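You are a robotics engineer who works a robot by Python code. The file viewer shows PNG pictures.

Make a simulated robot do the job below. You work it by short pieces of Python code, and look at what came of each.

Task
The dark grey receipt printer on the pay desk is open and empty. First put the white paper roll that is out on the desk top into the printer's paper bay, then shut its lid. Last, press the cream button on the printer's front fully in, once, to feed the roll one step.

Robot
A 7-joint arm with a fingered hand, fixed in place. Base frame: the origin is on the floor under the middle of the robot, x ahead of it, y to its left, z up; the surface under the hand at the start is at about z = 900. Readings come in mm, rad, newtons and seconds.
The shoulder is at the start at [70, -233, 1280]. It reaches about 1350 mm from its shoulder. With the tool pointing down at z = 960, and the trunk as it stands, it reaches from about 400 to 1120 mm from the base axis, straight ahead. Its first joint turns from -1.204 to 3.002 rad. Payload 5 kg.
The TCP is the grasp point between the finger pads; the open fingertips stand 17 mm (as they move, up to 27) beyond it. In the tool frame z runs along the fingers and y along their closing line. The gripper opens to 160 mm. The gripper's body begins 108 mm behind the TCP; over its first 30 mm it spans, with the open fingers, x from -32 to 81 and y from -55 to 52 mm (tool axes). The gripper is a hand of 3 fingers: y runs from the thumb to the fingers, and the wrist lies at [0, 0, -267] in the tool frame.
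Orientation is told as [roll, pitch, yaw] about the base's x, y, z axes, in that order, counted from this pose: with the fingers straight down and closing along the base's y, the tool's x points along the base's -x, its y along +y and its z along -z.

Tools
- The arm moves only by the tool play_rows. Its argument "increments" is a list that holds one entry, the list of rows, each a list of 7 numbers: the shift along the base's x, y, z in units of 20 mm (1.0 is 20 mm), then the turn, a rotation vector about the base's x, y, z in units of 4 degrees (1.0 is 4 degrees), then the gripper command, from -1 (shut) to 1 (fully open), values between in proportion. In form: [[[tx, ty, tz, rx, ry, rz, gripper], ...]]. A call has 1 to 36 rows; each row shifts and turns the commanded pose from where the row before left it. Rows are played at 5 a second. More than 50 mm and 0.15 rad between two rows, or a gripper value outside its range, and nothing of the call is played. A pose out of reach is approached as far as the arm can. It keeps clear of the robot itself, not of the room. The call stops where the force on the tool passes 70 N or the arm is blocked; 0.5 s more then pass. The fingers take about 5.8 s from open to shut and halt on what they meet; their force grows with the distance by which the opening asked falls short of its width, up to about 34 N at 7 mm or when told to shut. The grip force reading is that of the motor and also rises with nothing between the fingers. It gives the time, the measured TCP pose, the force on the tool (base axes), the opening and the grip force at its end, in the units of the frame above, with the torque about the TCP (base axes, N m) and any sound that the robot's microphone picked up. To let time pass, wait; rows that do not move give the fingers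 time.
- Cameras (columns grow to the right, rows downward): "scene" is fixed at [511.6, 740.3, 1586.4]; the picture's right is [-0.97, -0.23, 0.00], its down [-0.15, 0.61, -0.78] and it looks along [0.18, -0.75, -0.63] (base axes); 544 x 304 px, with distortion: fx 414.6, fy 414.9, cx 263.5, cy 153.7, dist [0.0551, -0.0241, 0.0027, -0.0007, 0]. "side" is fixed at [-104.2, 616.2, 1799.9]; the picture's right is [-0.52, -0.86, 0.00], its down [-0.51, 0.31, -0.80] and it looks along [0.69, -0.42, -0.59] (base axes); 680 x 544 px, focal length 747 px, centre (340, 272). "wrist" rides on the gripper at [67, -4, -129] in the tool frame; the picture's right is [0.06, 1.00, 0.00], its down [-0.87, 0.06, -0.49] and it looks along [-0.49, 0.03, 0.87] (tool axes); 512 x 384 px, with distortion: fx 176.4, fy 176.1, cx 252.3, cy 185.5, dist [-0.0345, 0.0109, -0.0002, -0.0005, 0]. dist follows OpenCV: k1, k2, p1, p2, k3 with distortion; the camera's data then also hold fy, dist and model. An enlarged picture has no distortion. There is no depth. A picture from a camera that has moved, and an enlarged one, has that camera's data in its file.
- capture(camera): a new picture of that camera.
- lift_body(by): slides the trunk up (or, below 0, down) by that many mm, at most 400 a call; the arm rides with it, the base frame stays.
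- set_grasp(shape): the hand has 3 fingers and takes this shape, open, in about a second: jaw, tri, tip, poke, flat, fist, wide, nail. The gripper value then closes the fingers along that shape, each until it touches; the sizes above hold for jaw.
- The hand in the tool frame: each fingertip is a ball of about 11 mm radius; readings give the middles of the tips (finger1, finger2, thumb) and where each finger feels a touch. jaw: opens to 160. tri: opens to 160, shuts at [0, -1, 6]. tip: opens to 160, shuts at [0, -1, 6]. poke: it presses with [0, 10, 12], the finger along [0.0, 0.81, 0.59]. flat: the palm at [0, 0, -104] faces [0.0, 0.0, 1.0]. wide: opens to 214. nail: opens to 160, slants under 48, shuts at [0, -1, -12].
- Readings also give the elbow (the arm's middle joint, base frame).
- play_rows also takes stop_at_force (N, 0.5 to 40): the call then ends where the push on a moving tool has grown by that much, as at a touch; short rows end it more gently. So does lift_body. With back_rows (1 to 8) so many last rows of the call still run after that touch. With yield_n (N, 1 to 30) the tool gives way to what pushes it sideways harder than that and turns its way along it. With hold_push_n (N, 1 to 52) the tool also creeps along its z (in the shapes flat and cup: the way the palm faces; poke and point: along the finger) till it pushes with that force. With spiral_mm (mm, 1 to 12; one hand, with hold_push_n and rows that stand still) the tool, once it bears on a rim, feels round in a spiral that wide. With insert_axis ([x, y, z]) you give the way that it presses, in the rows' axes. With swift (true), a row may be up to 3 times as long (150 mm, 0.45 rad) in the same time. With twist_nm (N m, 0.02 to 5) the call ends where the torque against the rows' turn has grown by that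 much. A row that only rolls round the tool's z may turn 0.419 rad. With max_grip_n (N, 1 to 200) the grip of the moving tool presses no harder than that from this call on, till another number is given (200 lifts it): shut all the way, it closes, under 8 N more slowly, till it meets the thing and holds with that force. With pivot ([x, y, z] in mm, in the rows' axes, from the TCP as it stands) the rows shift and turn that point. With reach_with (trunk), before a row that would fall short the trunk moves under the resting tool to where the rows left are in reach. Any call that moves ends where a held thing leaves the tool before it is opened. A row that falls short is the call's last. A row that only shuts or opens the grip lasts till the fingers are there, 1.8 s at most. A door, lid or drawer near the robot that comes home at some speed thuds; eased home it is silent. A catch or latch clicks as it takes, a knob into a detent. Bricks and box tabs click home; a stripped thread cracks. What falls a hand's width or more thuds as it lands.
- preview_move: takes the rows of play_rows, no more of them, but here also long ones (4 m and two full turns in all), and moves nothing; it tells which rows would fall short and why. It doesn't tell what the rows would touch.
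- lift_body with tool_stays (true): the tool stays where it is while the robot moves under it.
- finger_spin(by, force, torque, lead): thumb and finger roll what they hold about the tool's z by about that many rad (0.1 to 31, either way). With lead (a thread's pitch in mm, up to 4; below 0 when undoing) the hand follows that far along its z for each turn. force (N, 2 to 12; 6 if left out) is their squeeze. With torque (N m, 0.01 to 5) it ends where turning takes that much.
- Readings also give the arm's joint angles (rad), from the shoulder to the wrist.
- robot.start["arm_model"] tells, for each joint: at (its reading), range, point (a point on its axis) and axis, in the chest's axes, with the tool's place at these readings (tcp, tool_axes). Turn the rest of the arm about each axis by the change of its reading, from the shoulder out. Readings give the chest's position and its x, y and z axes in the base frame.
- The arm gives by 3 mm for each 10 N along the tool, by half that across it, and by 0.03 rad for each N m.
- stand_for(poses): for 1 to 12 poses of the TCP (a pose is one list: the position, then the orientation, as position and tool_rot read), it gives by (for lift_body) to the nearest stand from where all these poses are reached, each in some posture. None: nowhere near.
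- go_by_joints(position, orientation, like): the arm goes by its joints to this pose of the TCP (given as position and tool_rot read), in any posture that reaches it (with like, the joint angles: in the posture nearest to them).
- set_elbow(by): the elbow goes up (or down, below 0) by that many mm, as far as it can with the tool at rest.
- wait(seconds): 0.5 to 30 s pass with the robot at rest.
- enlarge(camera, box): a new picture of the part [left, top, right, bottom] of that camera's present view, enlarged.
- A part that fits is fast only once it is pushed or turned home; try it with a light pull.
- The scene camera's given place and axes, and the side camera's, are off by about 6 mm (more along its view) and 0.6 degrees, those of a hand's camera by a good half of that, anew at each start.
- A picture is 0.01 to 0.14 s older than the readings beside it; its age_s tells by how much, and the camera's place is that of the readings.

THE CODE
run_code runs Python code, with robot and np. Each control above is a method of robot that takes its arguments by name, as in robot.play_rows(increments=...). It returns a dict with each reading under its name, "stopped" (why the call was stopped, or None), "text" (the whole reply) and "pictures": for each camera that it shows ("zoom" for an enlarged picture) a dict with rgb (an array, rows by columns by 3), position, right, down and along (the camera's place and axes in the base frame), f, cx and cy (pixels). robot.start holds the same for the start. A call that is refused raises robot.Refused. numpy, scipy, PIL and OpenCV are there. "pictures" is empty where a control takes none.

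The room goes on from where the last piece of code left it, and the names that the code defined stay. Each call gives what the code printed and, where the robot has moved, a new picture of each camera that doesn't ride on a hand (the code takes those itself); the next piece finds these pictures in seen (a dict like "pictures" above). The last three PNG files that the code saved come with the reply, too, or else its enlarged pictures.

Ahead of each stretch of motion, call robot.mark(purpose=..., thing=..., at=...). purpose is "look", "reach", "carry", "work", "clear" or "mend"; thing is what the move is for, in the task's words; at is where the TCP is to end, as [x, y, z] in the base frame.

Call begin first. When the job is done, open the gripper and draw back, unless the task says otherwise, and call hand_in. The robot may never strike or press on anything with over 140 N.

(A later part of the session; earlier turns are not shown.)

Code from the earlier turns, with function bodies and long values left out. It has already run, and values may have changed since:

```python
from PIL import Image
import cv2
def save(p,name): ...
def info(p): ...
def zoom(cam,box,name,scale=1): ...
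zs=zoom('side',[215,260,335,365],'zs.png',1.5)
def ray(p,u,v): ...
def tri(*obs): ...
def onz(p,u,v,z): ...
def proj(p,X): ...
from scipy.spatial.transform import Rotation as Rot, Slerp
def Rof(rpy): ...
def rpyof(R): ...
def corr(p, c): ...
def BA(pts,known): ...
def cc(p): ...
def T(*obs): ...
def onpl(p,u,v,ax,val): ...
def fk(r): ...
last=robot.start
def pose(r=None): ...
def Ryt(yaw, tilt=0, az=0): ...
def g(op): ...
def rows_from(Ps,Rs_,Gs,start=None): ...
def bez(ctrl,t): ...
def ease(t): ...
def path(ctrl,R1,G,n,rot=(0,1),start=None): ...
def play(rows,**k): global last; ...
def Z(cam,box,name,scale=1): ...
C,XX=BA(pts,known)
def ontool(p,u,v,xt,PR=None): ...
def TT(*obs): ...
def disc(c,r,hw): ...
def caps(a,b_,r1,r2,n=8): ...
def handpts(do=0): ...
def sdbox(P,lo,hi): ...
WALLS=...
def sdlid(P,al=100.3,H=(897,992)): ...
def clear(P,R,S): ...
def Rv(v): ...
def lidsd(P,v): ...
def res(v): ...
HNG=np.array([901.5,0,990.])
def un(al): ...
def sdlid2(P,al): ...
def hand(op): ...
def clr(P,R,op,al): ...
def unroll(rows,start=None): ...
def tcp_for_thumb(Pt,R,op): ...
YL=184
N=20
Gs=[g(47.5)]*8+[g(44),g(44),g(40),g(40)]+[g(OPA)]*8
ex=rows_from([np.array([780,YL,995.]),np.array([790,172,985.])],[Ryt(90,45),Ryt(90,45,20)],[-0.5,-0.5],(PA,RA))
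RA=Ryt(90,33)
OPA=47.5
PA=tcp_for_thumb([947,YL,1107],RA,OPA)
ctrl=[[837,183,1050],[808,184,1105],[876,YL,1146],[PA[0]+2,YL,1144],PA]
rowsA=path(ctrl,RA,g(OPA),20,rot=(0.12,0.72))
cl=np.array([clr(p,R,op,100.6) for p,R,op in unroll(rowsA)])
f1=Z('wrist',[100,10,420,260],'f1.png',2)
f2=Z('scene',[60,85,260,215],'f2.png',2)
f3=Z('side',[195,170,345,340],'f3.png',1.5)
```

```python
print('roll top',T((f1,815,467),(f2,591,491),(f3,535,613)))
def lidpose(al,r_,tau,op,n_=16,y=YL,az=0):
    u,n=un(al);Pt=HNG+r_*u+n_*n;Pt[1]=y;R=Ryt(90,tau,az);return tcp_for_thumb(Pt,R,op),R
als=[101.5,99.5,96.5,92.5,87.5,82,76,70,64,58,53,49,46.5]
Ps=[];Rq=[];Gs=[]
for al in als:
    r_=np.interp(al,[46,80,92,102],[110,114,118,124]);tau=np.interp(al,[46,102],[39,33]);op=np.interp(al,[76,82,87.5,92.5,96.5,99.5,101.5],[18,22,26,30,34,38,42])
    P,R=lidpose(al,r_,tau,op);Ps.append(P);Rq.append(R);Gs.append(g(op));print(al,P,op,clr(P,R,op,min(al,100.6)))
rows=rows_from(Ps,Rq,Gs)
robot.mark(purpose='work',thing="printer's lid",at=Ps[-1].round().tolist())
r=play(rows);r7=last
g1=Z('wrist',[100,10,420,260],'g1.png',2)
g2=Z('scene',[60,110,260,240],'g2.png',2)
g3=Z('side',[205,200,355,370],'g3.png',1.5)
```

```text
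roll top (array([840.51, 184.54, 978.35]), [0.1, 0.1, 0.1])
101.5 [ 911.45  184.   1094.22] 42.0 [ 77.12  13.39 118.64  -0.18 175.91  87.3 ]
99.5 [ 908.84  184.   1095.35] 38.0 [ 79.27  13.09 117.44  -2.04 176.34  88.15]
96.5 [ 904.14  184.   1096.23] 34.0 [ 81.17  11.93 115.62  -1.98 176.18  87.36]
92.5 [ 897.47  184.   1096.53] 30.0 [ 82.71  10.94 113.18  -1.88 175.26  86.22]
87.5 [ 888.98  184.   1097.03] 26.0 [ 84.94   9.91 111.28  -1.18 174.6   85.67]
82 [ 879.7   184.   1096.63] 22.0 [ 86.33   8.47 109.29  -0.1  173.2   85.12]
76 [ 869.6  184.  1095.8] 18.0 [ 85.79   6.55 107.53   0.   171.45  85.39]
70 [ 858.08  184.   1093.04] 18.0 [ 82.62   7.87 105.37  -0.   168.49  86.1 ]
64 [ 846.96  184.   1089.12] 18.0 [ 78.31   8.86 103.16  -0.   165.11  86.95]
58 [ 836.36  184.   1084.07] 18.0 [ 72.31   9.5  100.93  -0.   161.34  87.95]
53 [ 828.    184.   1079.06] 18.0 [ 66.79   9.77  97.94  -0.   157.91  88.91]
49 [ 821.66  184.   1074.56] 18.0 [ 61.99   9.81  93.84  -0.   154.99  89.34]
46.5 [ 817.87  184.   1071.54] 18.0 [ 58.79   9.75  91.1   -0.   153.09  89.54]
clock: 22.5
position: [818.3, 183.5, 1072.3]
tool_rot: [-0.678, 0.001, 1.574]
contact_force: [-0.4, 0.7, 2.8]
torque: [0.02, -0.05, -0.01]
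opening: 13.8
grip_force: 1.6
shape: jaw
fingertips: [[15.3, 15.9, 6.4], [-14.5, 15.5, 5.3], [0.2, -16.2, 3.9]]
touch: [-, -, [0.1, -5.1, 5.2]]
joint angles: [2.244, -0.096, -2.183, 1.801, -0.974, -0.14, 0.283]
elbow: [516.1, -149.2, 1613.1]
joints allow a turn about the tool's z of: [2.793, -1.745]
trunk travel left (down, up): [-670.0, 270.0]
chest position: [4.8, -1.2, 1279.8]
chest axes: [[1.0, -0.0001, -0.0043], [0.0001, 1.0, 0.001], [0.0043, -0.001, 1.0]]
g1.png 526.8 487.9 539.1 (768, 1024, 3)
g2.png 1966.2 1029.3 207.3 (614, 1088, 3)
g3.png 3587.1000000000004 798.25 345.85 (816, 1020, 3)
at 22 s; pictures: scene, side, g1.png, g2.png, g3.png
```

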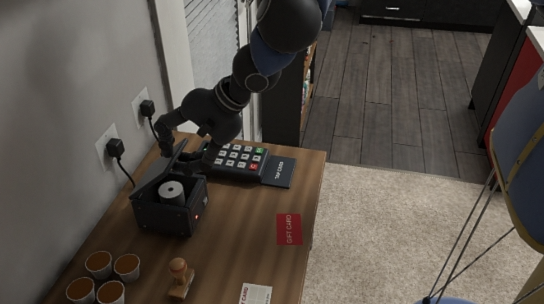

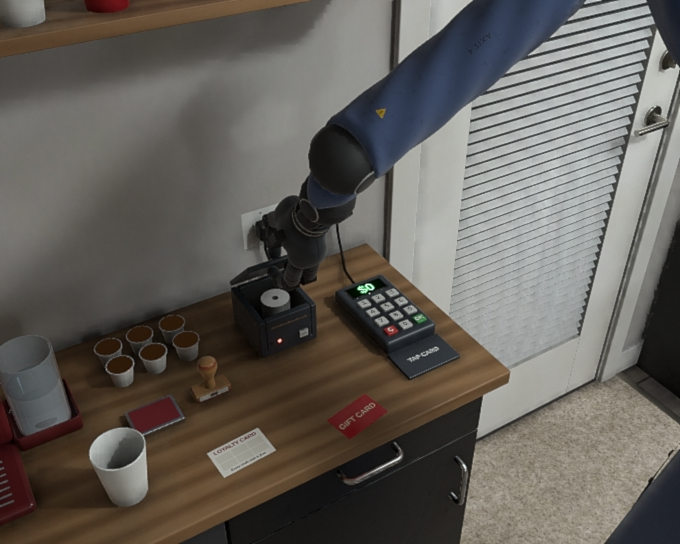

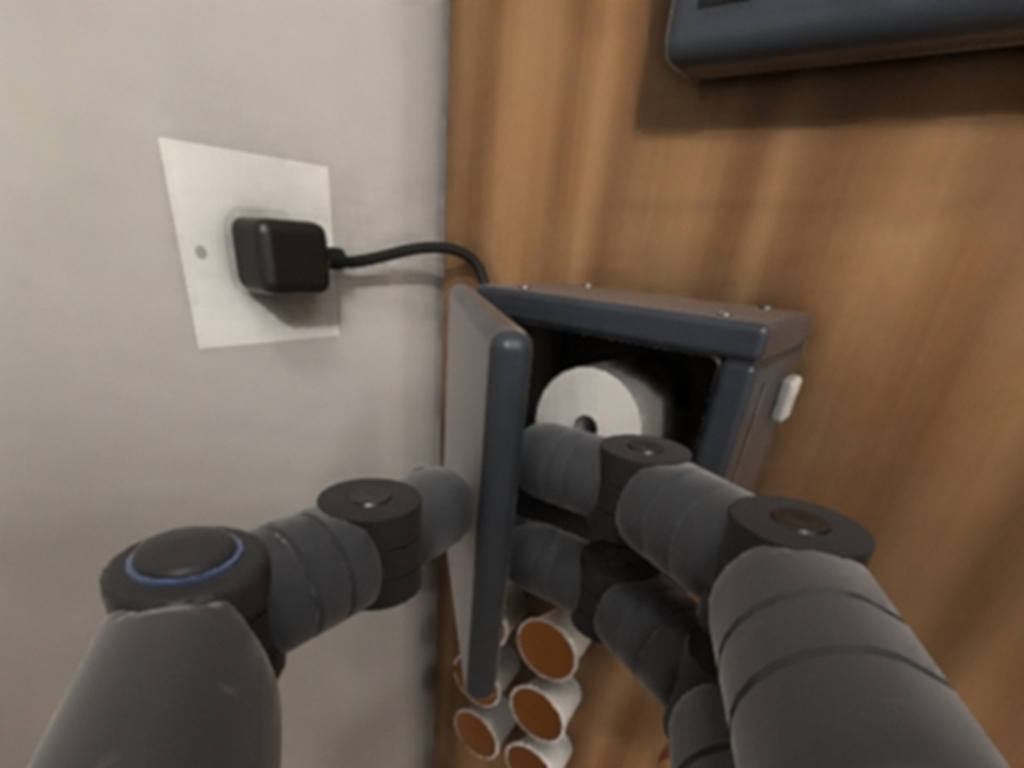

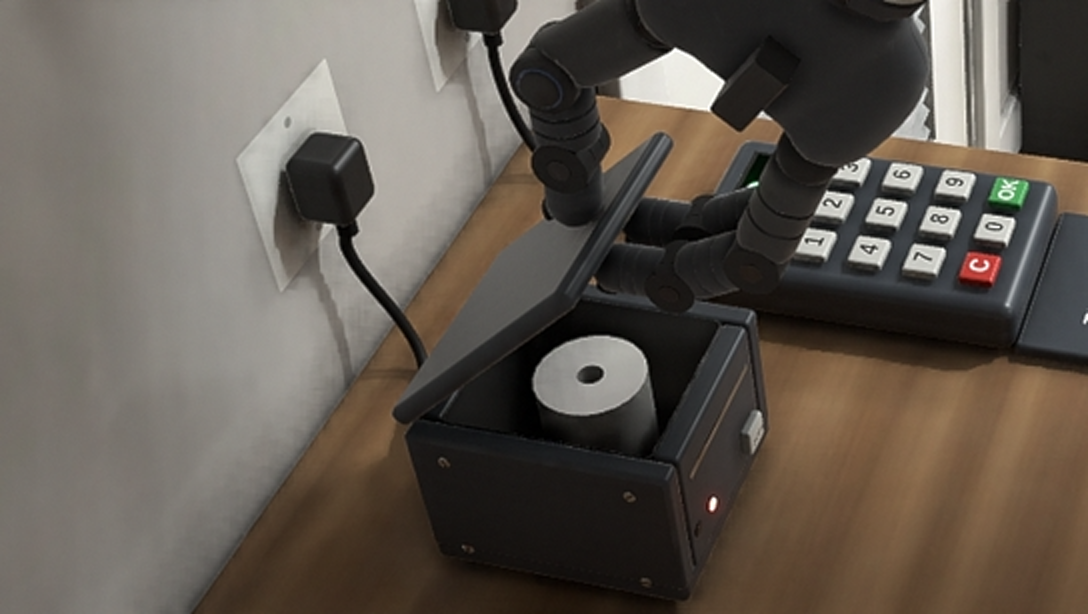

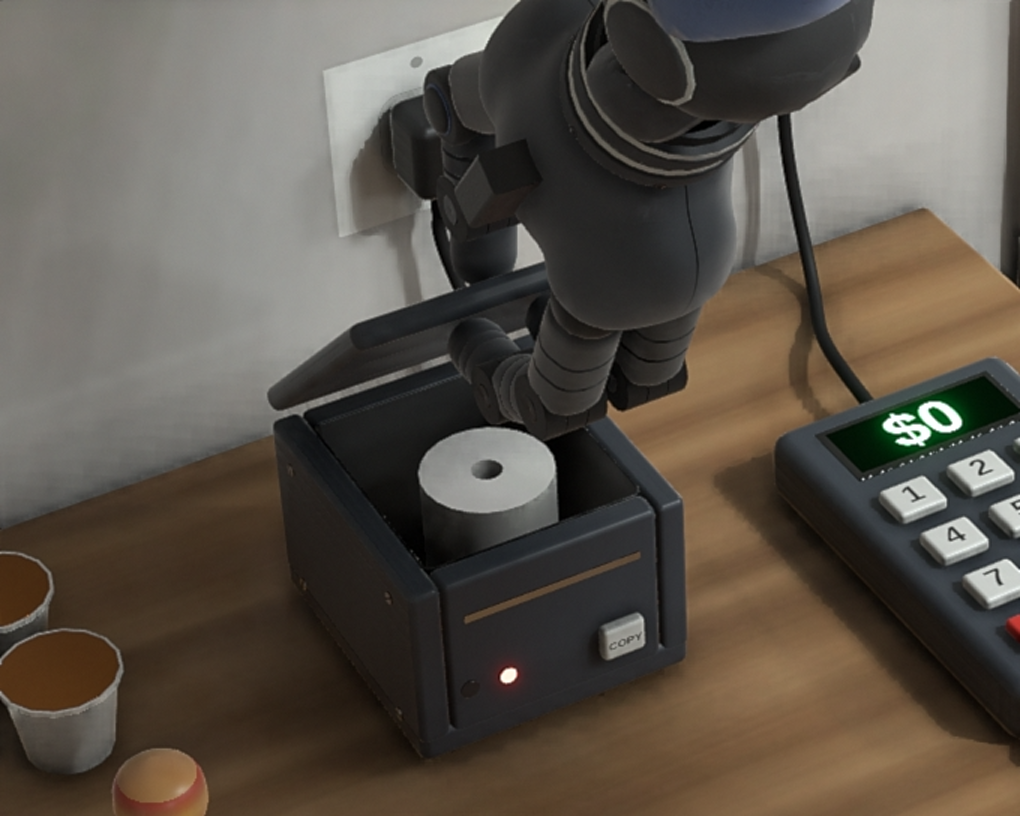

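```python
print(T((g2,565,297),(g3,360,335),(g1,482,685)),T((g2,663,139),(g1,512,348)),T((g2,402,412),(g3,278,398)))
u,n=un(47);print(HNG+122*u,HNG+6*u)
P7,R7=pose();print('thumb',P7+R7@last['fingertips'][2])
als=[44.5,41,37,32.5,28,23.5,19,15,11.5,8.5,6.5]
ops=[22,26,30,34,38,42,46,50,50,50,50]
Ps=[];Rq=[];Gs=[]
for al,op in zip(als,ops):
    r_=np.interp(al,[6,46],[106,109]);tau=np.interp(al,[6,46],[43,39]);az=np.interp(al,[6,46],[10,0])
    P,R=lidpose(al,r_,tau,op,az=az);Ps.append(P);Rq.append(R);Gs.append(g(op));print(al,P,op,clr(P,R,op,al),clr(P,R,op-8,al)[:2])
rowsL=rows_from(Ps,Rq,Gs)
print(robot.preview_move(increments=[rowsL])['text'])
```

```text
(array([ 812.03,  240.8 , 1078.42]), [0.5, 0.7, 0.6]) (array([ 811.11,  138.47, 1079.17]), [0.5, 0.5]) (array([899.75, 239.7 , 994.58]), [0.5, 0.5])
[ 818.3     0.   1079.23] [897.41   0.   994.39]
thumb [ 833.36  183.36 1079.42]
44.5 [ 814.06  183.86 1067.09] 22 [ 53.57  13.57  88.19   0.   150.09  88.77] [55.13  9.59]
41 [ 807.55  183.51 1061.3 ] 26 [ 46.87  17.08  84.12  -0.   146.97  89.25] [48.9  13.14]
37 [ 800.71  183.06 1054.49] 30 [ 38.65  20.29  77.83  -0.   143.51  89.86] [41.21 16.4 ]
32.5 [ 793.73  182.51 1046.55] 34 [ 29.34  23.08  69.81  -0.   139.65  90.6 ] [31.89 19.26]
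28 [ 787.31  181.9  1038.19] 38 [ 20.91  25.47  61.7    0.   135.79  91.4 ] [22.71 21.74]
23.5 [ 781.5   181.24 1029.46] 42 [ 15.09  27.85  53.5   -0.   131.93  92.26] [15.53 24.04]
19 [ 776.31  180.54 1020.41] 46 [ 13.83  30.4   45.23   0.   128.08  93.13] [12.34 26.53]
15 [ 772.08  179.85 1011.97] 50 [ 17.37  33.24  37.83   0.   124.4   93.94] [14.47 29.34]
11.5 [ 770.08  179.4  1005.61] 50 [ 18.91  32.4   31.33   0.   120.83  94.71] [16.   28.49]
8.5 [ 768.69  179.02 1000.08] 50 [ 19.93  31.74  25.75  -0.   117.56  95.38] [17.03 27.82]
6.5 [767.92 178.77 996.35] 50 [ 20.44  31.34  22.03  -0.   115.28  95.81] [17.55 27.41]
every row is in reach
fingertips at the last pose, as now bent (base frame): [[764.0, 163.0, 981.0], [758.0, 193.0, 983.0], [782.0, 182.0, 1005.0]]
at 22 s; pictures: scene, side
```

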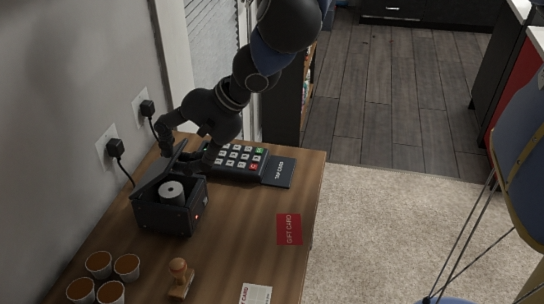

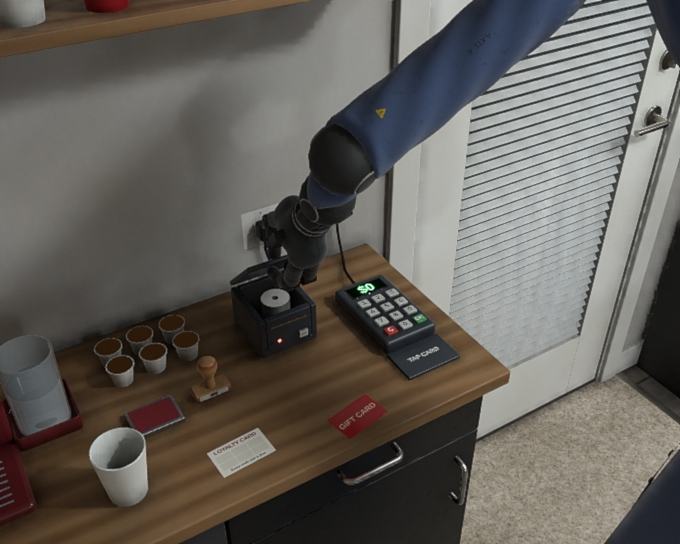

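```python
robot.mark(purpose='work',thing="printer's lid",at=[768,179,985])
r=play(rowsL);r8=last
if not r['stopped'] and np.linalg.norm(r['contact_force'])<9:
    rows=[[0,0,-d/20,0,0,0,g(50)] for d in [2.5,2.5,2,2,1.5,1.5,1.2,1.2,1,1,1,1,1]]
    r=play(rows,stop_at_force=9);r9=last
P9,R9=pose();print('thumb',P9+R9@last['fingertips'][2])
h1=Z('wrist',[100,10,420,260],'h1.png',2)
h2=Z('scene',[110,150,250,245],'h2.png',2)
h3=Z('side',[215,250,345,370],'h3.png',1.5)
```

```text
clock: 25.2
position: [769.1, 179.3, 996.0]
tool_rot: [-0.751, -0.002, 1.739]
contact_force: [1.7, -0.3, 1.4]
torque: [0.04, -0.03, 0.03]
opening: 49.1
grip_force: 0.1
shape: jaw
fingertips: [[15.3, 35.7, 5.9], [-14.7, 34.7, 6.0], [0.3, -35.9, 5.2]]
touch: [-, -, [0.4, -28.3, 11.3]]
joint angles: [2.187, -0.098, -2.243, 1.974, -0.88, -0.414, 0.271]
elbow: [538.7, -148.6, 1583.3]
joints allow a turn about the tool's z of: [2.967, -1.571]
trunk travel left (down, up): [-670.0, 270.0]
chest position: [5.0, -1.3, 1279.4]
chest axes: [[1.0, 0.0, -0.0045], [0.0, 1.0, 0.0011], [0.0045, -0.0011, 1.0]]
clock: 28.1
position: [766.0, 178.4, 985.5]
tool_rot: [-0.764, -0.004, 1.741]
contact_force: [-1.9, -0.1, 6.3]
torque: [0.03, -0.18, 0.0]
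opening: 49.8
grip_force: 0.1
shape: jaw
fingertips: [[15.3, 35.7, 5.9], [-14.7, 34.7, 6.0], [-0.2, -37.1, 4.9]]
touch: [-, -, [0.6, -30.6, 11.8]]
joint angles: [2.129, -0.077, -2.21, 1.972, -0.935, -0.466, 0.26]
elbow: [558.0, -159.0, 1554.1]
joints allow a turn about the tool's z of: [2.967, -1.92]
trunk travel left (down, up): [-670.0, 270.0]
chest position: [4.2, -0.2, 1278.9]
chest axes: [[1.0, 0.0, -0.0038], [0.0, 1.0, 0.0011], [0.0038, -0.0011, 1.0]]
heard: thud
stopped in row 12: the force on the tool changed by as much as was asked; the commanded pose now lies on the row's line, as far along as the tool got
thumb [ 795.72  183.62 1007.63]
h1.png 526.8 487.9 539.1 (768, 1024, 3)
h2.png 2691.2 1082.1 25.3 (614, 1088, 3)
h3.png 5081.700000000001 918.25 149.8 (816, 1020, 3)
at 28 s; pictures: scene, side, h1.png, h2.png, h3.png
```

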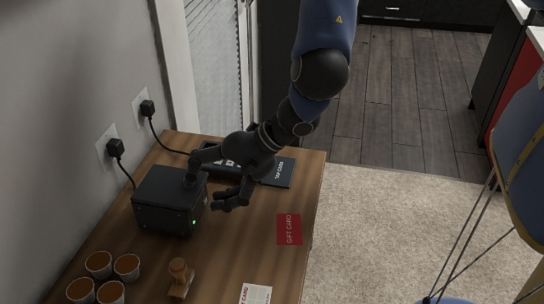

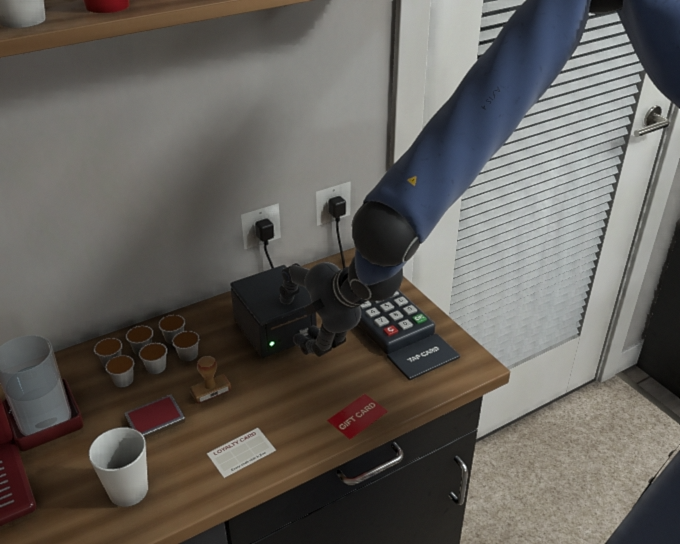

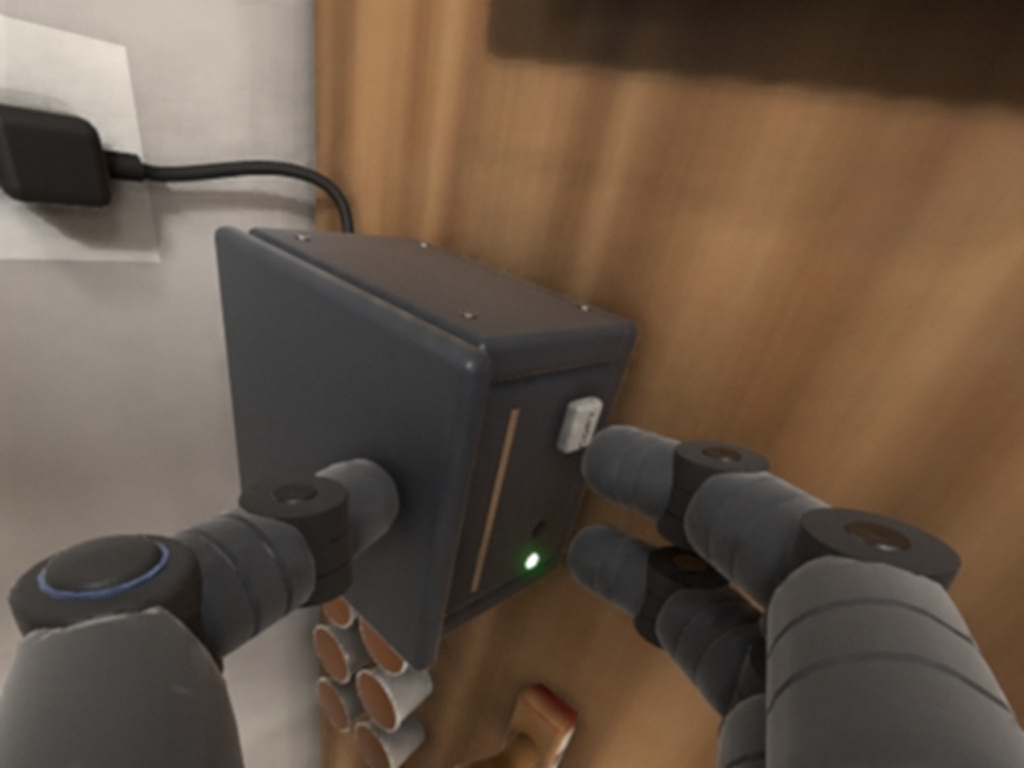

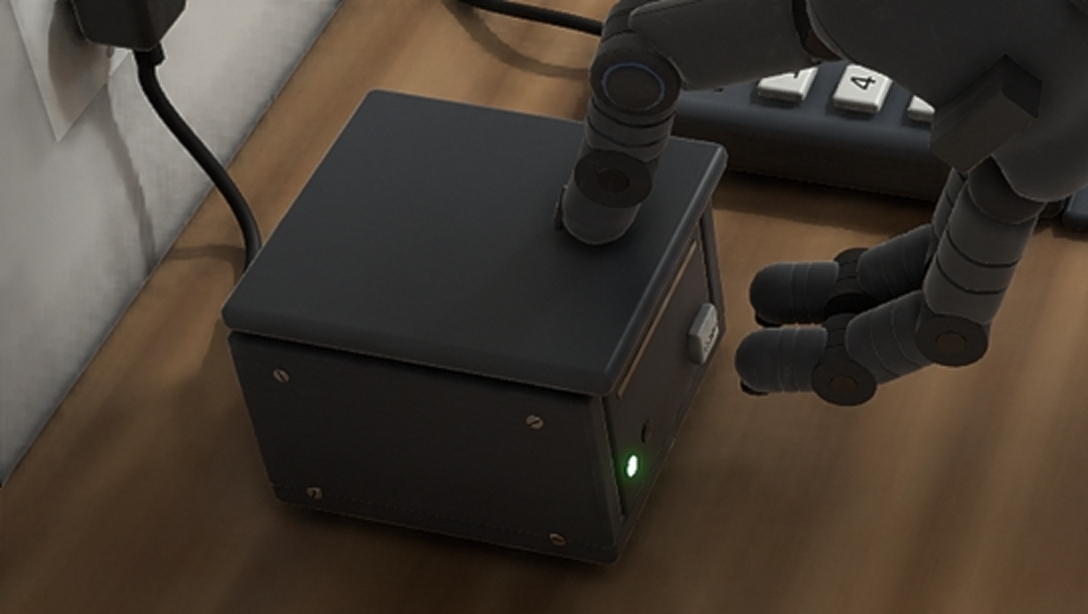

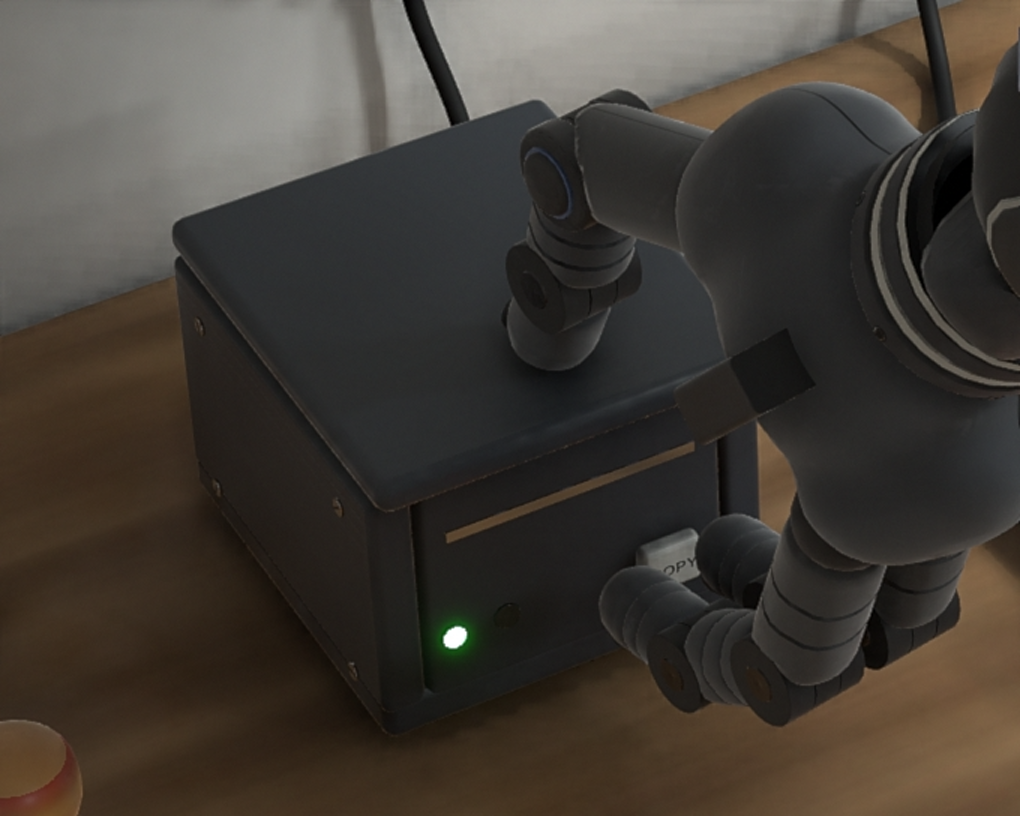

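```python
hb=Z('wrist',[262,128,312,168],'hb.png',2)
print(T((h1,590,424),(h2,712,336),(zs,736,570)))
print('btn corners',[onpl(zs,u,v,0,774.3) for u,v in [(703,556),(767,535),(768,580),(705,603)]])
print('front',T((h1,532,561),(h2,632,466),(h3,455,637)))
BT=np.array([774.3,163.3,935.5])
OPB=94;RB=Ryt(90,47,19)
def tcp_for_f1(Pt,R,op): return np.array(Pt)-R@np.array([15,op/2+10.3,6])
PB=tcp_for_f1(BT-[10+9,0,0],RB,OPB);print(PB,clr(PB,RB,OPB,0),clr(PB+[14,0,0],RB,OPB,0))
for S in hand(OPB):
    W=PB+S[:,:3]@RB.T;print('min z',(W[:,2]-S[:,3]).min())
P9,R9=pose()
n=11
sl=Slerp([0,1],Rot.from_matrix([R9,RB]));Ps=[];Rq=[];Gs=[]
for i in range(1,n+1):
    t=i/n;op=min(OPB,50+5*i);e=ease(t)
    P=P9+(PB-P9)*e+np.array([0,0,6])*np.sin(np.pi*t);R=sl(e).as_matrix()
    Ps.append(P);Rq.append(R);Gs.append(g(op));print(P,op,clr(P,R,op,0),clr(P,R,max(50,op-8),0)[:4])
rowsB=rows_from(Ps,Rq,Gs)
print(robot.preview_move(increments=[rowsB+[[0.8,0,0,0,0,0,g(OPB)]]])['text'])
```

```text
hb.png 3341.8 -149.9 1100.3 (768, 1024, 3)
(array([774.73, 163.41, 934.31]), [0.5, 0.9, 0.7])
btn corners [array([774.3 , 172.46, 943.32]), array([774.3 , 156.14, 942.23]), array([774.3 , 156.26, 928.87]), array([774.3 , 172.45, 929.34])]
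front (array([779.56, 224.66, 935.7 ]), [0.8, 0.4, 0.4])
[783.22 188.78 981.5 ] [14.2  43.74 35.12 15.24 90.84 81.15] [ 0.2  38.77 35.12 15.24 80.31 70.67]
min z 925.5
min z 1009.738433858372
min z 1021.0158470327306
[766.35 178.61 987.11] 55 [ 23.35  30.87  15.13   4.86 109.68  99.72] [21.57 28.39 13.06  3.13]
[767.37 179.22 988.43] 60 [ 23.82  31.56  18.89   8.02 109.8   99.89] [20.99 27.59 15.46  5.24]
[768.97 180.19 989.34] 65 [ 23.51  32.03  22.59  10.86 109.16  99.25] [20.7  28.07 19.03  8.07]
[771.03 181.43 989.79] 70 [ 22.57  32.5   26.19  13.31 107.76  97.86] [19.79 28.55 22.5  10.49]
[773.38 182.85 989.72] 75 [ 21.2   33.19  29.59  15.3  105.65  95.84] [18.46 29.27 25.82 12.46]
[775.83 184.33 989.15] 80 [ 19.64  34.35  32.73  16.82 103.06  93.27] [16.93 30.47 28.89 13.96]
[778.18 185.74 988.13] 85 [ 18.15  36.11  35.55  17.9  100.19  90.4 ] [15.48 32.28 31.67 15.02]
[780.25 186.99 986.72] 90 [16.99 38.54 37.99 18.59 97.24 87.51] [14.36 34.76 34.09 15.69]
[781.85 187.95 985.06] 94 [16.09 41.08 38.58 18.6  94.55 84.85] [13.49 37.35 35.65 15.69]
[782.87 188.57 983.27] 94 [14.68 42.25 36.68 16.96 92.35 82.67] [12.1  38.57 34.87 14.04]
[783.22 188.78 981.5 ] 94 [14.2  43.74 35.12 15.24 90.84 81.15] [11.62 40.09 33.48 12.31]
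every row is in reach
fingertips at the last pose, as now bent (base frame): [[787.0, 169.0, 948.0], [778.0, 197.0, 949.0], [829.0, 199.0, 1002.0]]
at 28 s; pictures: scene, side, hb.png
```

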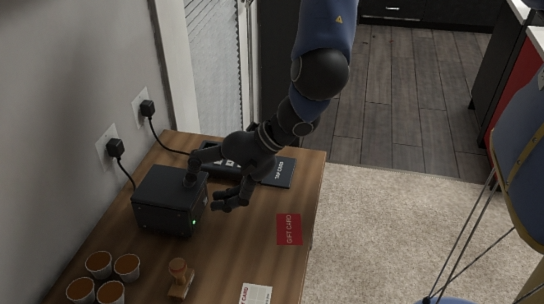

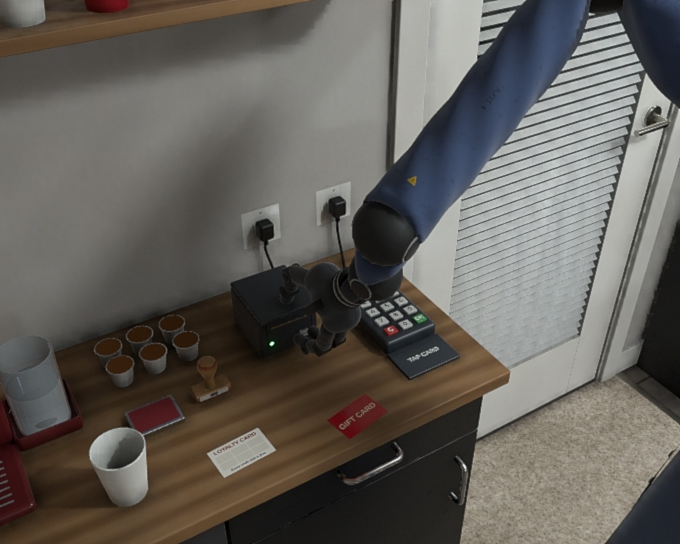

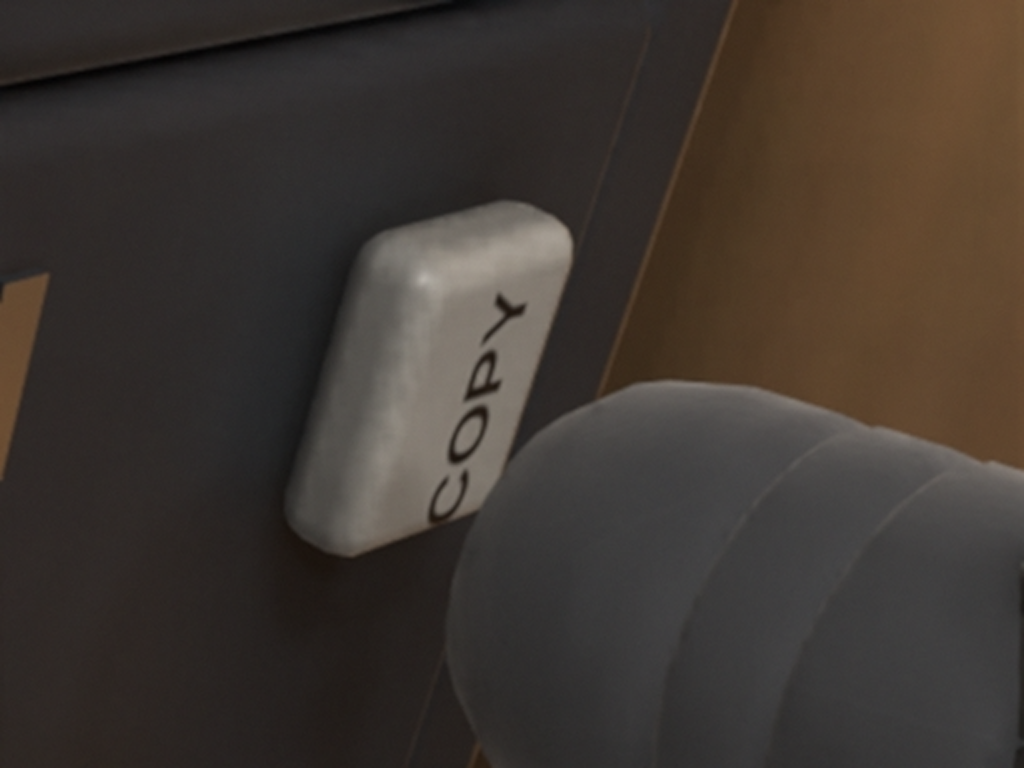

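```python
robot.mark(purpose='reach',thing="cream button",at=PB.round().tolist())
r=play(rowsB);r10=last
P,R=pose();print(P+np.array(last['fingertips'])@R.T)
i1=Z('wrist',[200,70,380,230],'i1.png',2)
i2=Z('scene',[110,150,250,245],'i2.png',2)
i3=Z('side',[215,250,345,370],'i3.png',1.5)
```

```text
clock: 30.5
position: [784.9, 188.8, 978.6]
tool_rot: [-0.802, 0.003, 1.907]
contact_force: [0.1, -0.4, 0.1]
torque: [-0.02, -0.03, -0.01]
opening: 92.9
grip_force: 0.0
shape: jaw
fingertips: [[15.9, 56.6, 5.7], [-15.0, 56.5, 5.9], [0.0, -59.0, 5.2]]
joint angles: [2.103, -0.017, -2.243, 1.972, -0.773, -0.55, 0.002]
elbow: [564.4, -193.1, 1543.3]
joints allow a turn about the tool's z of: [3.316, -1.92]
trunk travel left (down, up): [-670.0, 270.0]
chest position: [6.3, -1.4, 1278.9]
chest axes: [[1.0, 0.0, -0.0046], [0.0, 1.0, 0.0012], [0.0046, -0.0012, 1.0]]
[[ 756.91  162.03  934.  ]
 [ 746.92  191.27  933.84]
 [ 827.11  203.68 1017.39]]
i1.png 826.2 329.9 555.5 (768, 1024, 3)
i2.png 2691.2 1082.1 25.3 (614, 1088, 3)
i3.png 5081.700000000001 918.25 149.8 (816, 1020, 3)
at 31 s; pictures: scene, side, i1.png, i2.png, i3.png
```

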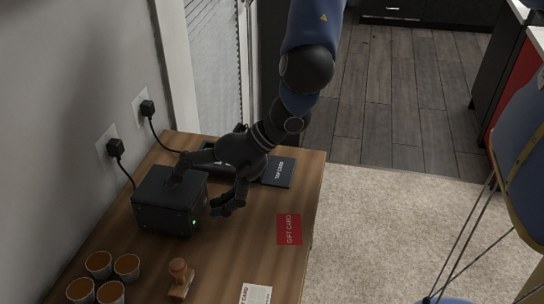

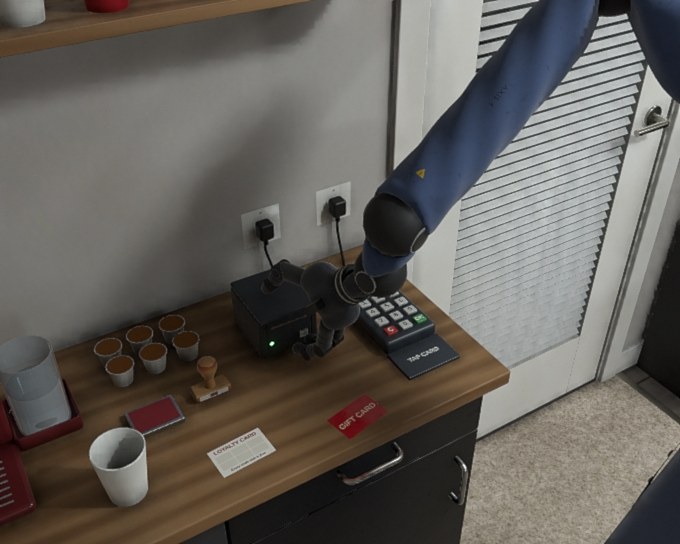

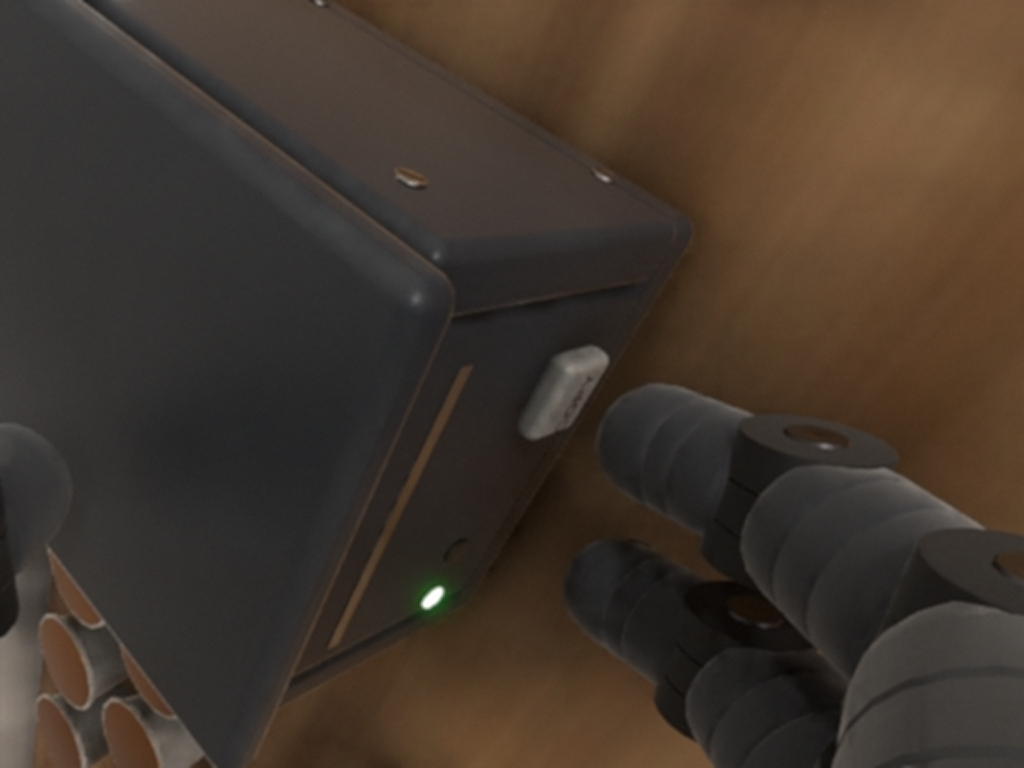

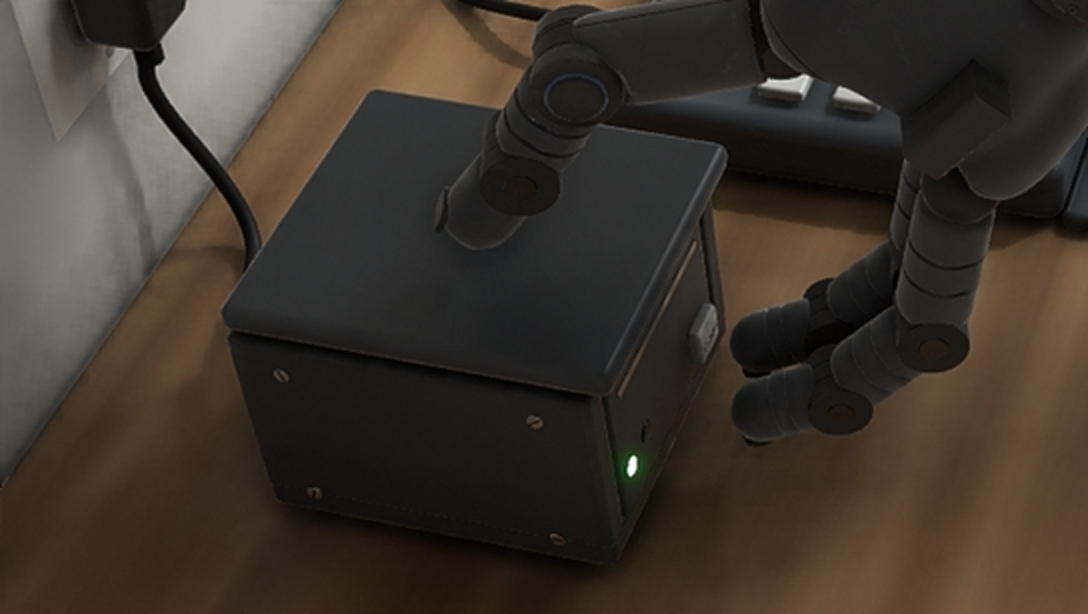

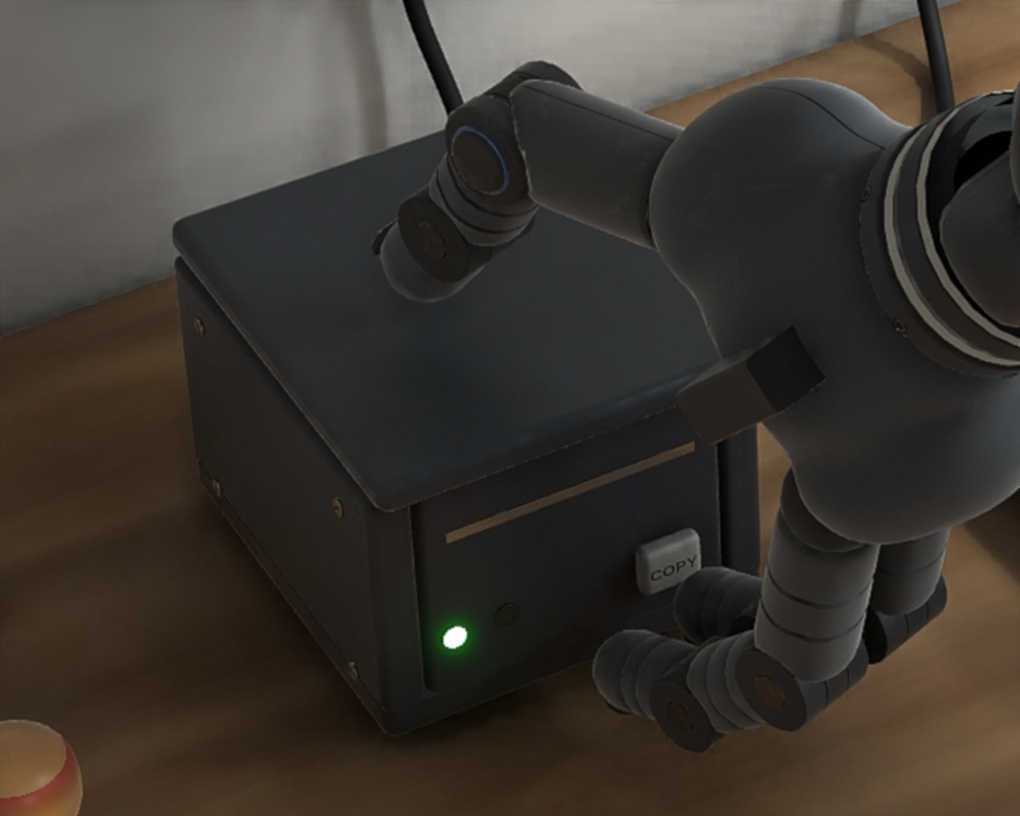

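```python
robot.mark(purpose='work',thing="cream button",at=[800,190,981])
G=g(OPB)
rows=[[3/20,0.8/20,1.3/20,0,0,0,G],[2.5/20,0.7/20,1.2/20,0,0,0,G],[2/20,0,0,0,0,0,G]]+[[1.5/20,0,0,0,0,0,G]]*10
r=play(rows,stop_at_force=12);r11=last
P,R=pose();print(P+np.array(last['fingertips'])@R.T)
j1=robot.enlarge(camera='wrist',box=[250,110,350,185])['pictures']['zoom']
if r['stopped']:
    robot.mark(purpose='clear',thing="cream button",at=[700,175,1090])
    rows=path([P+[-45,0,0],P+[-80,-8,35],[700,175,1090]],R,G,12)
    r=play(rows)
j1['cam']='wrist'
Image.fromarray(cv2.resize(np.asarray(j1['rgb']).astype(np.uint8),None,fx=2,fy=2,interpolation=cv2.INTER_CUBIC)).save('j1.png')
j2=Z('scene',[110,150,250,245],'j2.png',2)
j3=Z('side',[215,250,345,370],'j3.png',1.5)
```

```text
clock: 33.6
position: [803.9, 190.2, 980.4]
tool_rot: [-0.793, 0.002, 1.9]
contact_force: [-8.4, -3.0, 3.3]
torque: [-0.18, 0.4, -0.14]
opening: 95.2
grip_force: 0.1
shape: jaw
fingertips: [[14.2, 60.2, 5.5], [-15.0, 56.5, 5.9], [0.0, -59.0, 5.2]]
touch: [[17.7, 54.1, 12.5], -, -]
joint angles: [2.059, 0.021, -2.197, 1.923, -0.803, -0.527, -0.066]
elbow: [574.9, -216.3, 1523.7]
joints allow a turn about the tool's z of: [3.316, -3.142]
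trunk travel left (down, up): [-670.0, 270.0]
chest position: [5.2, -1.9, 1278.9]
chest axes: [[1.0, -0.0001, -0.0038], [0.0001, 1.0, 0.0015], [0.0038, -0.0015, 1.0]]
heard: click
[[ 772.25  164.28  933.68]
 [ 765.54  192.85  935.98]
 [ 846.56  204.85 1018.79]]
j2.png 2691.2 1082.1 25.3 (614, 1088, 3)
j3.png 5081.700000000001 918.25 149.8 (816, 1020, 3)
at 34 s; pictures: scene, side, j1.png, j2.png, j3.png
```

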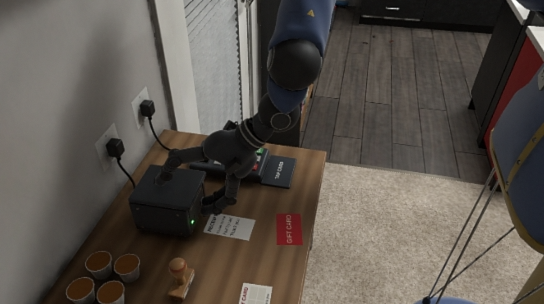

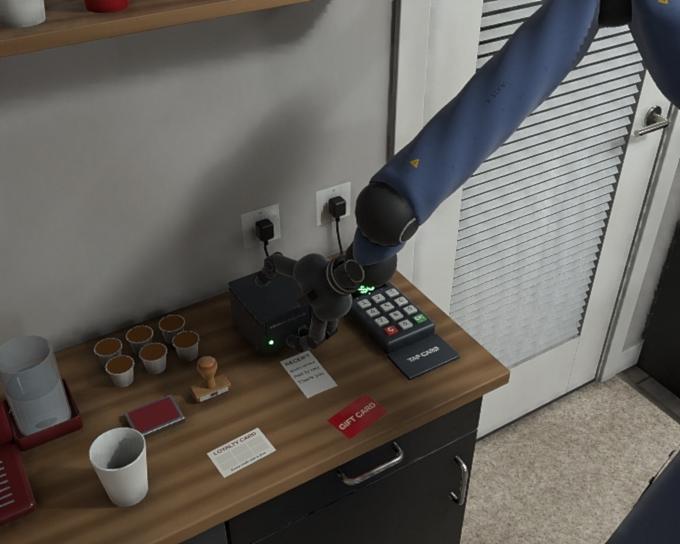

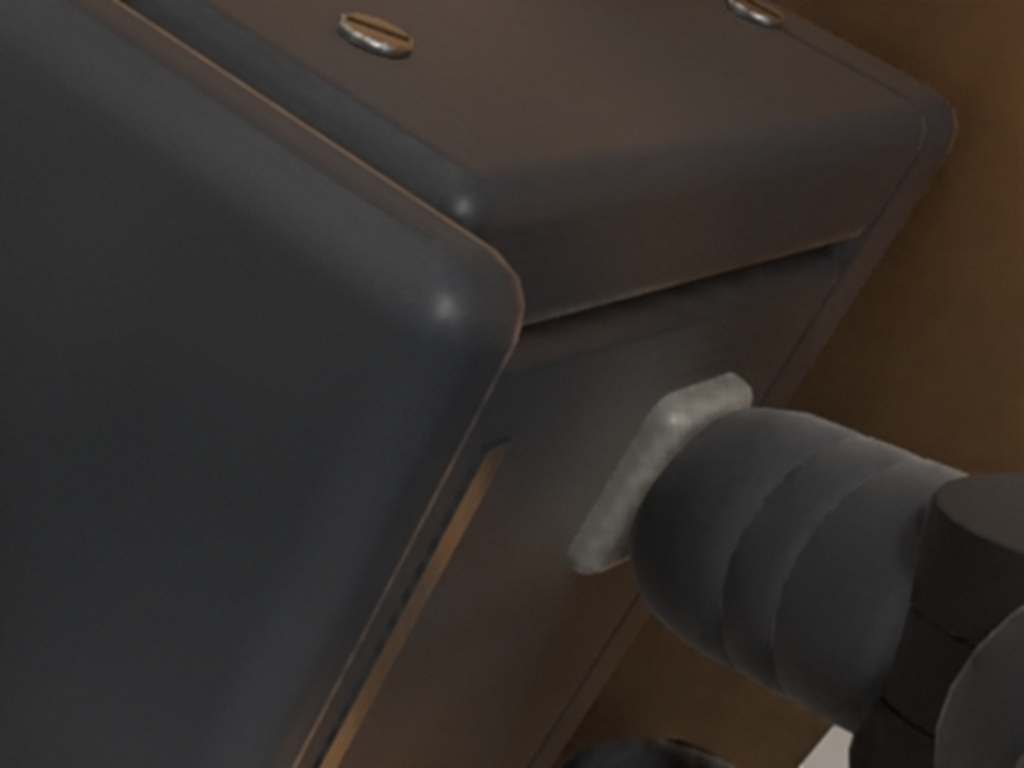

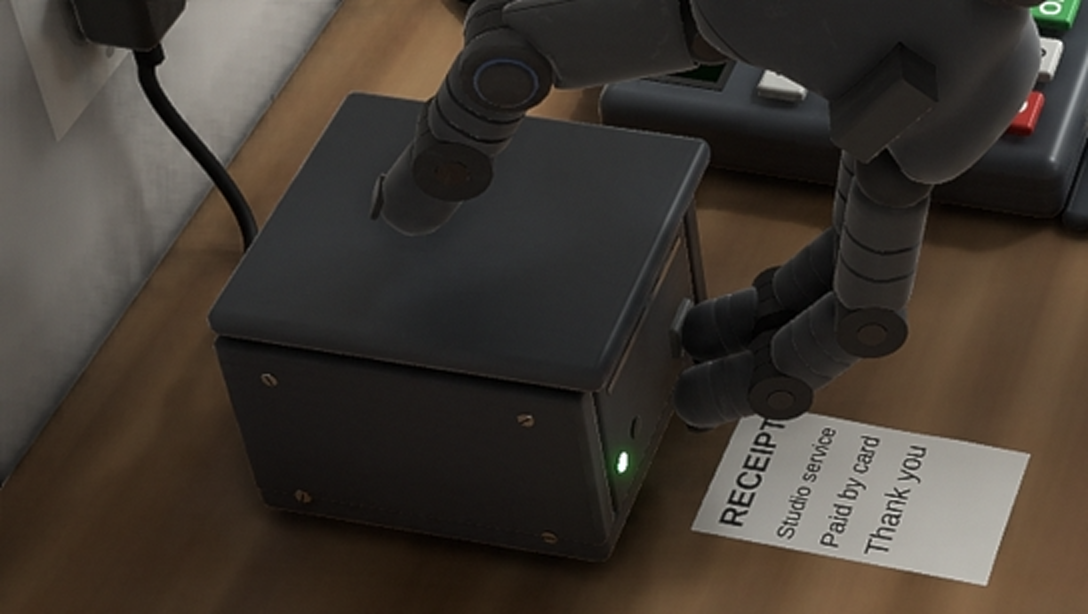

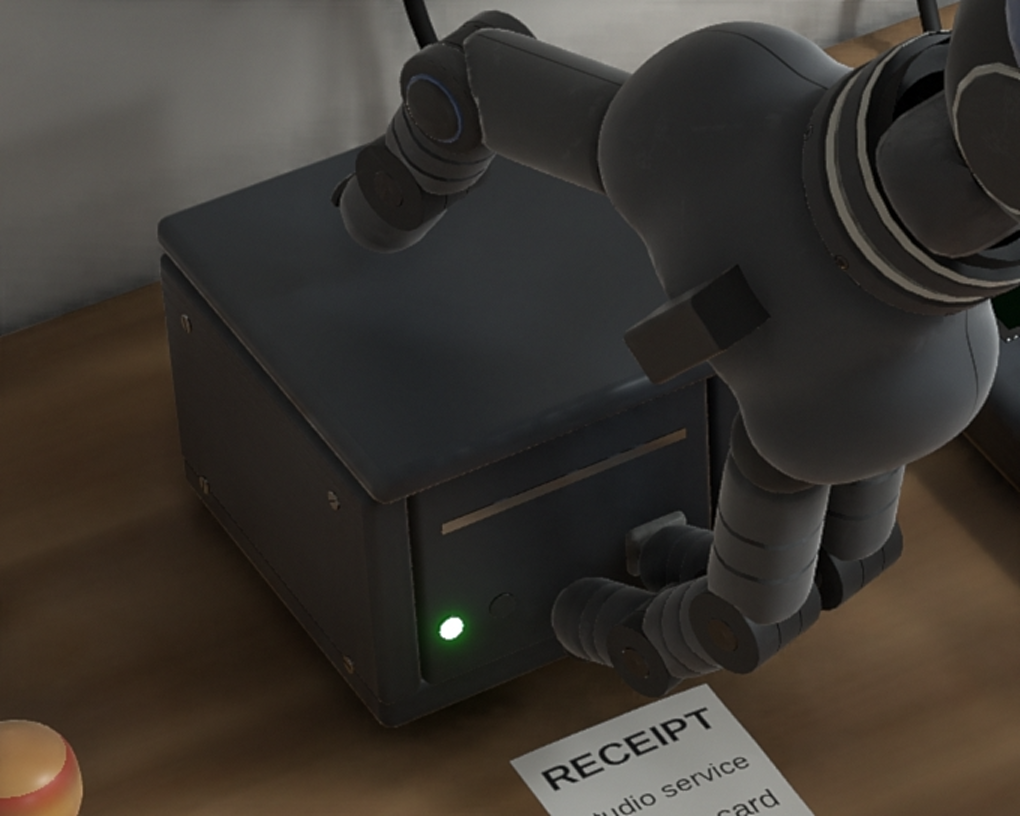

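```python
P,R=pose()
END=[700,175,1110]
robot.mark(purpose='clear',thing="cream button",at=END)
rows=path([P+[-45,0,0],P+[-80,-8,35],END],R,[g(OPB)]*2+[1]*13,15)
r=play(rows)
k1=Z('wrist',[60,40,400,300],'k1.png',2)
k2=Z('scene',[110,150,250,245],'k2.png',2)
k3=Z('side',[215,250,345,370],'k3.png',1.5)
print('screws now',T((j3,186,323),(j2,269,380))[0]-XX['s1'],T((j3,334,500),(j2,526,420))[0]-XX['s2'])
```

```text
clock: 37.0
position: [704.6, 174.5, 1111.5]
tool_rot: [-0.808, 0.004, 1.907]
contact_force: [-0.2, 0.3, 0.4]
torque: [-0.03, -0.04, -0.04]
opening: 159.9
grip_force: 0.1
shape: jaw
fingertips: [[14.6, 90.9, 5.5], [-14.8, 89.6, 5.8], [0.6, -92.5, 4.7]]
joint angles: [2.283, 0.063, -2.049, 2.161, -0.969, -0.424, 0.161]
elbow: [507.5, -234.8, 1634.3]
joints allow a turn about the tool's z of: [2.967, -3.142]
trunk travel left (down, up): [-670.0, 270.0]
chest position: [5.6, -1.8, 1279.0]
chest axes: [[1.0, 0.0, -0.004], [0.0, 1.0, 0.0015], [0.004, -0.0015, 1.0]]
k1.png 506.0 577.3 430.1 (768, 1024, 3)
k2.png 2691.2 1082.1 25.3 (614, 1088, 3)
k3.png 5081.700000000001 918.25 149.8 (816, 1020, 3)
screws now [ 3.94  1.39 -0.43] [ 3.92 -0.57 -0.52]
at 37 s; pictures: scene, side, k1.png, k2.png, k3.png
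```

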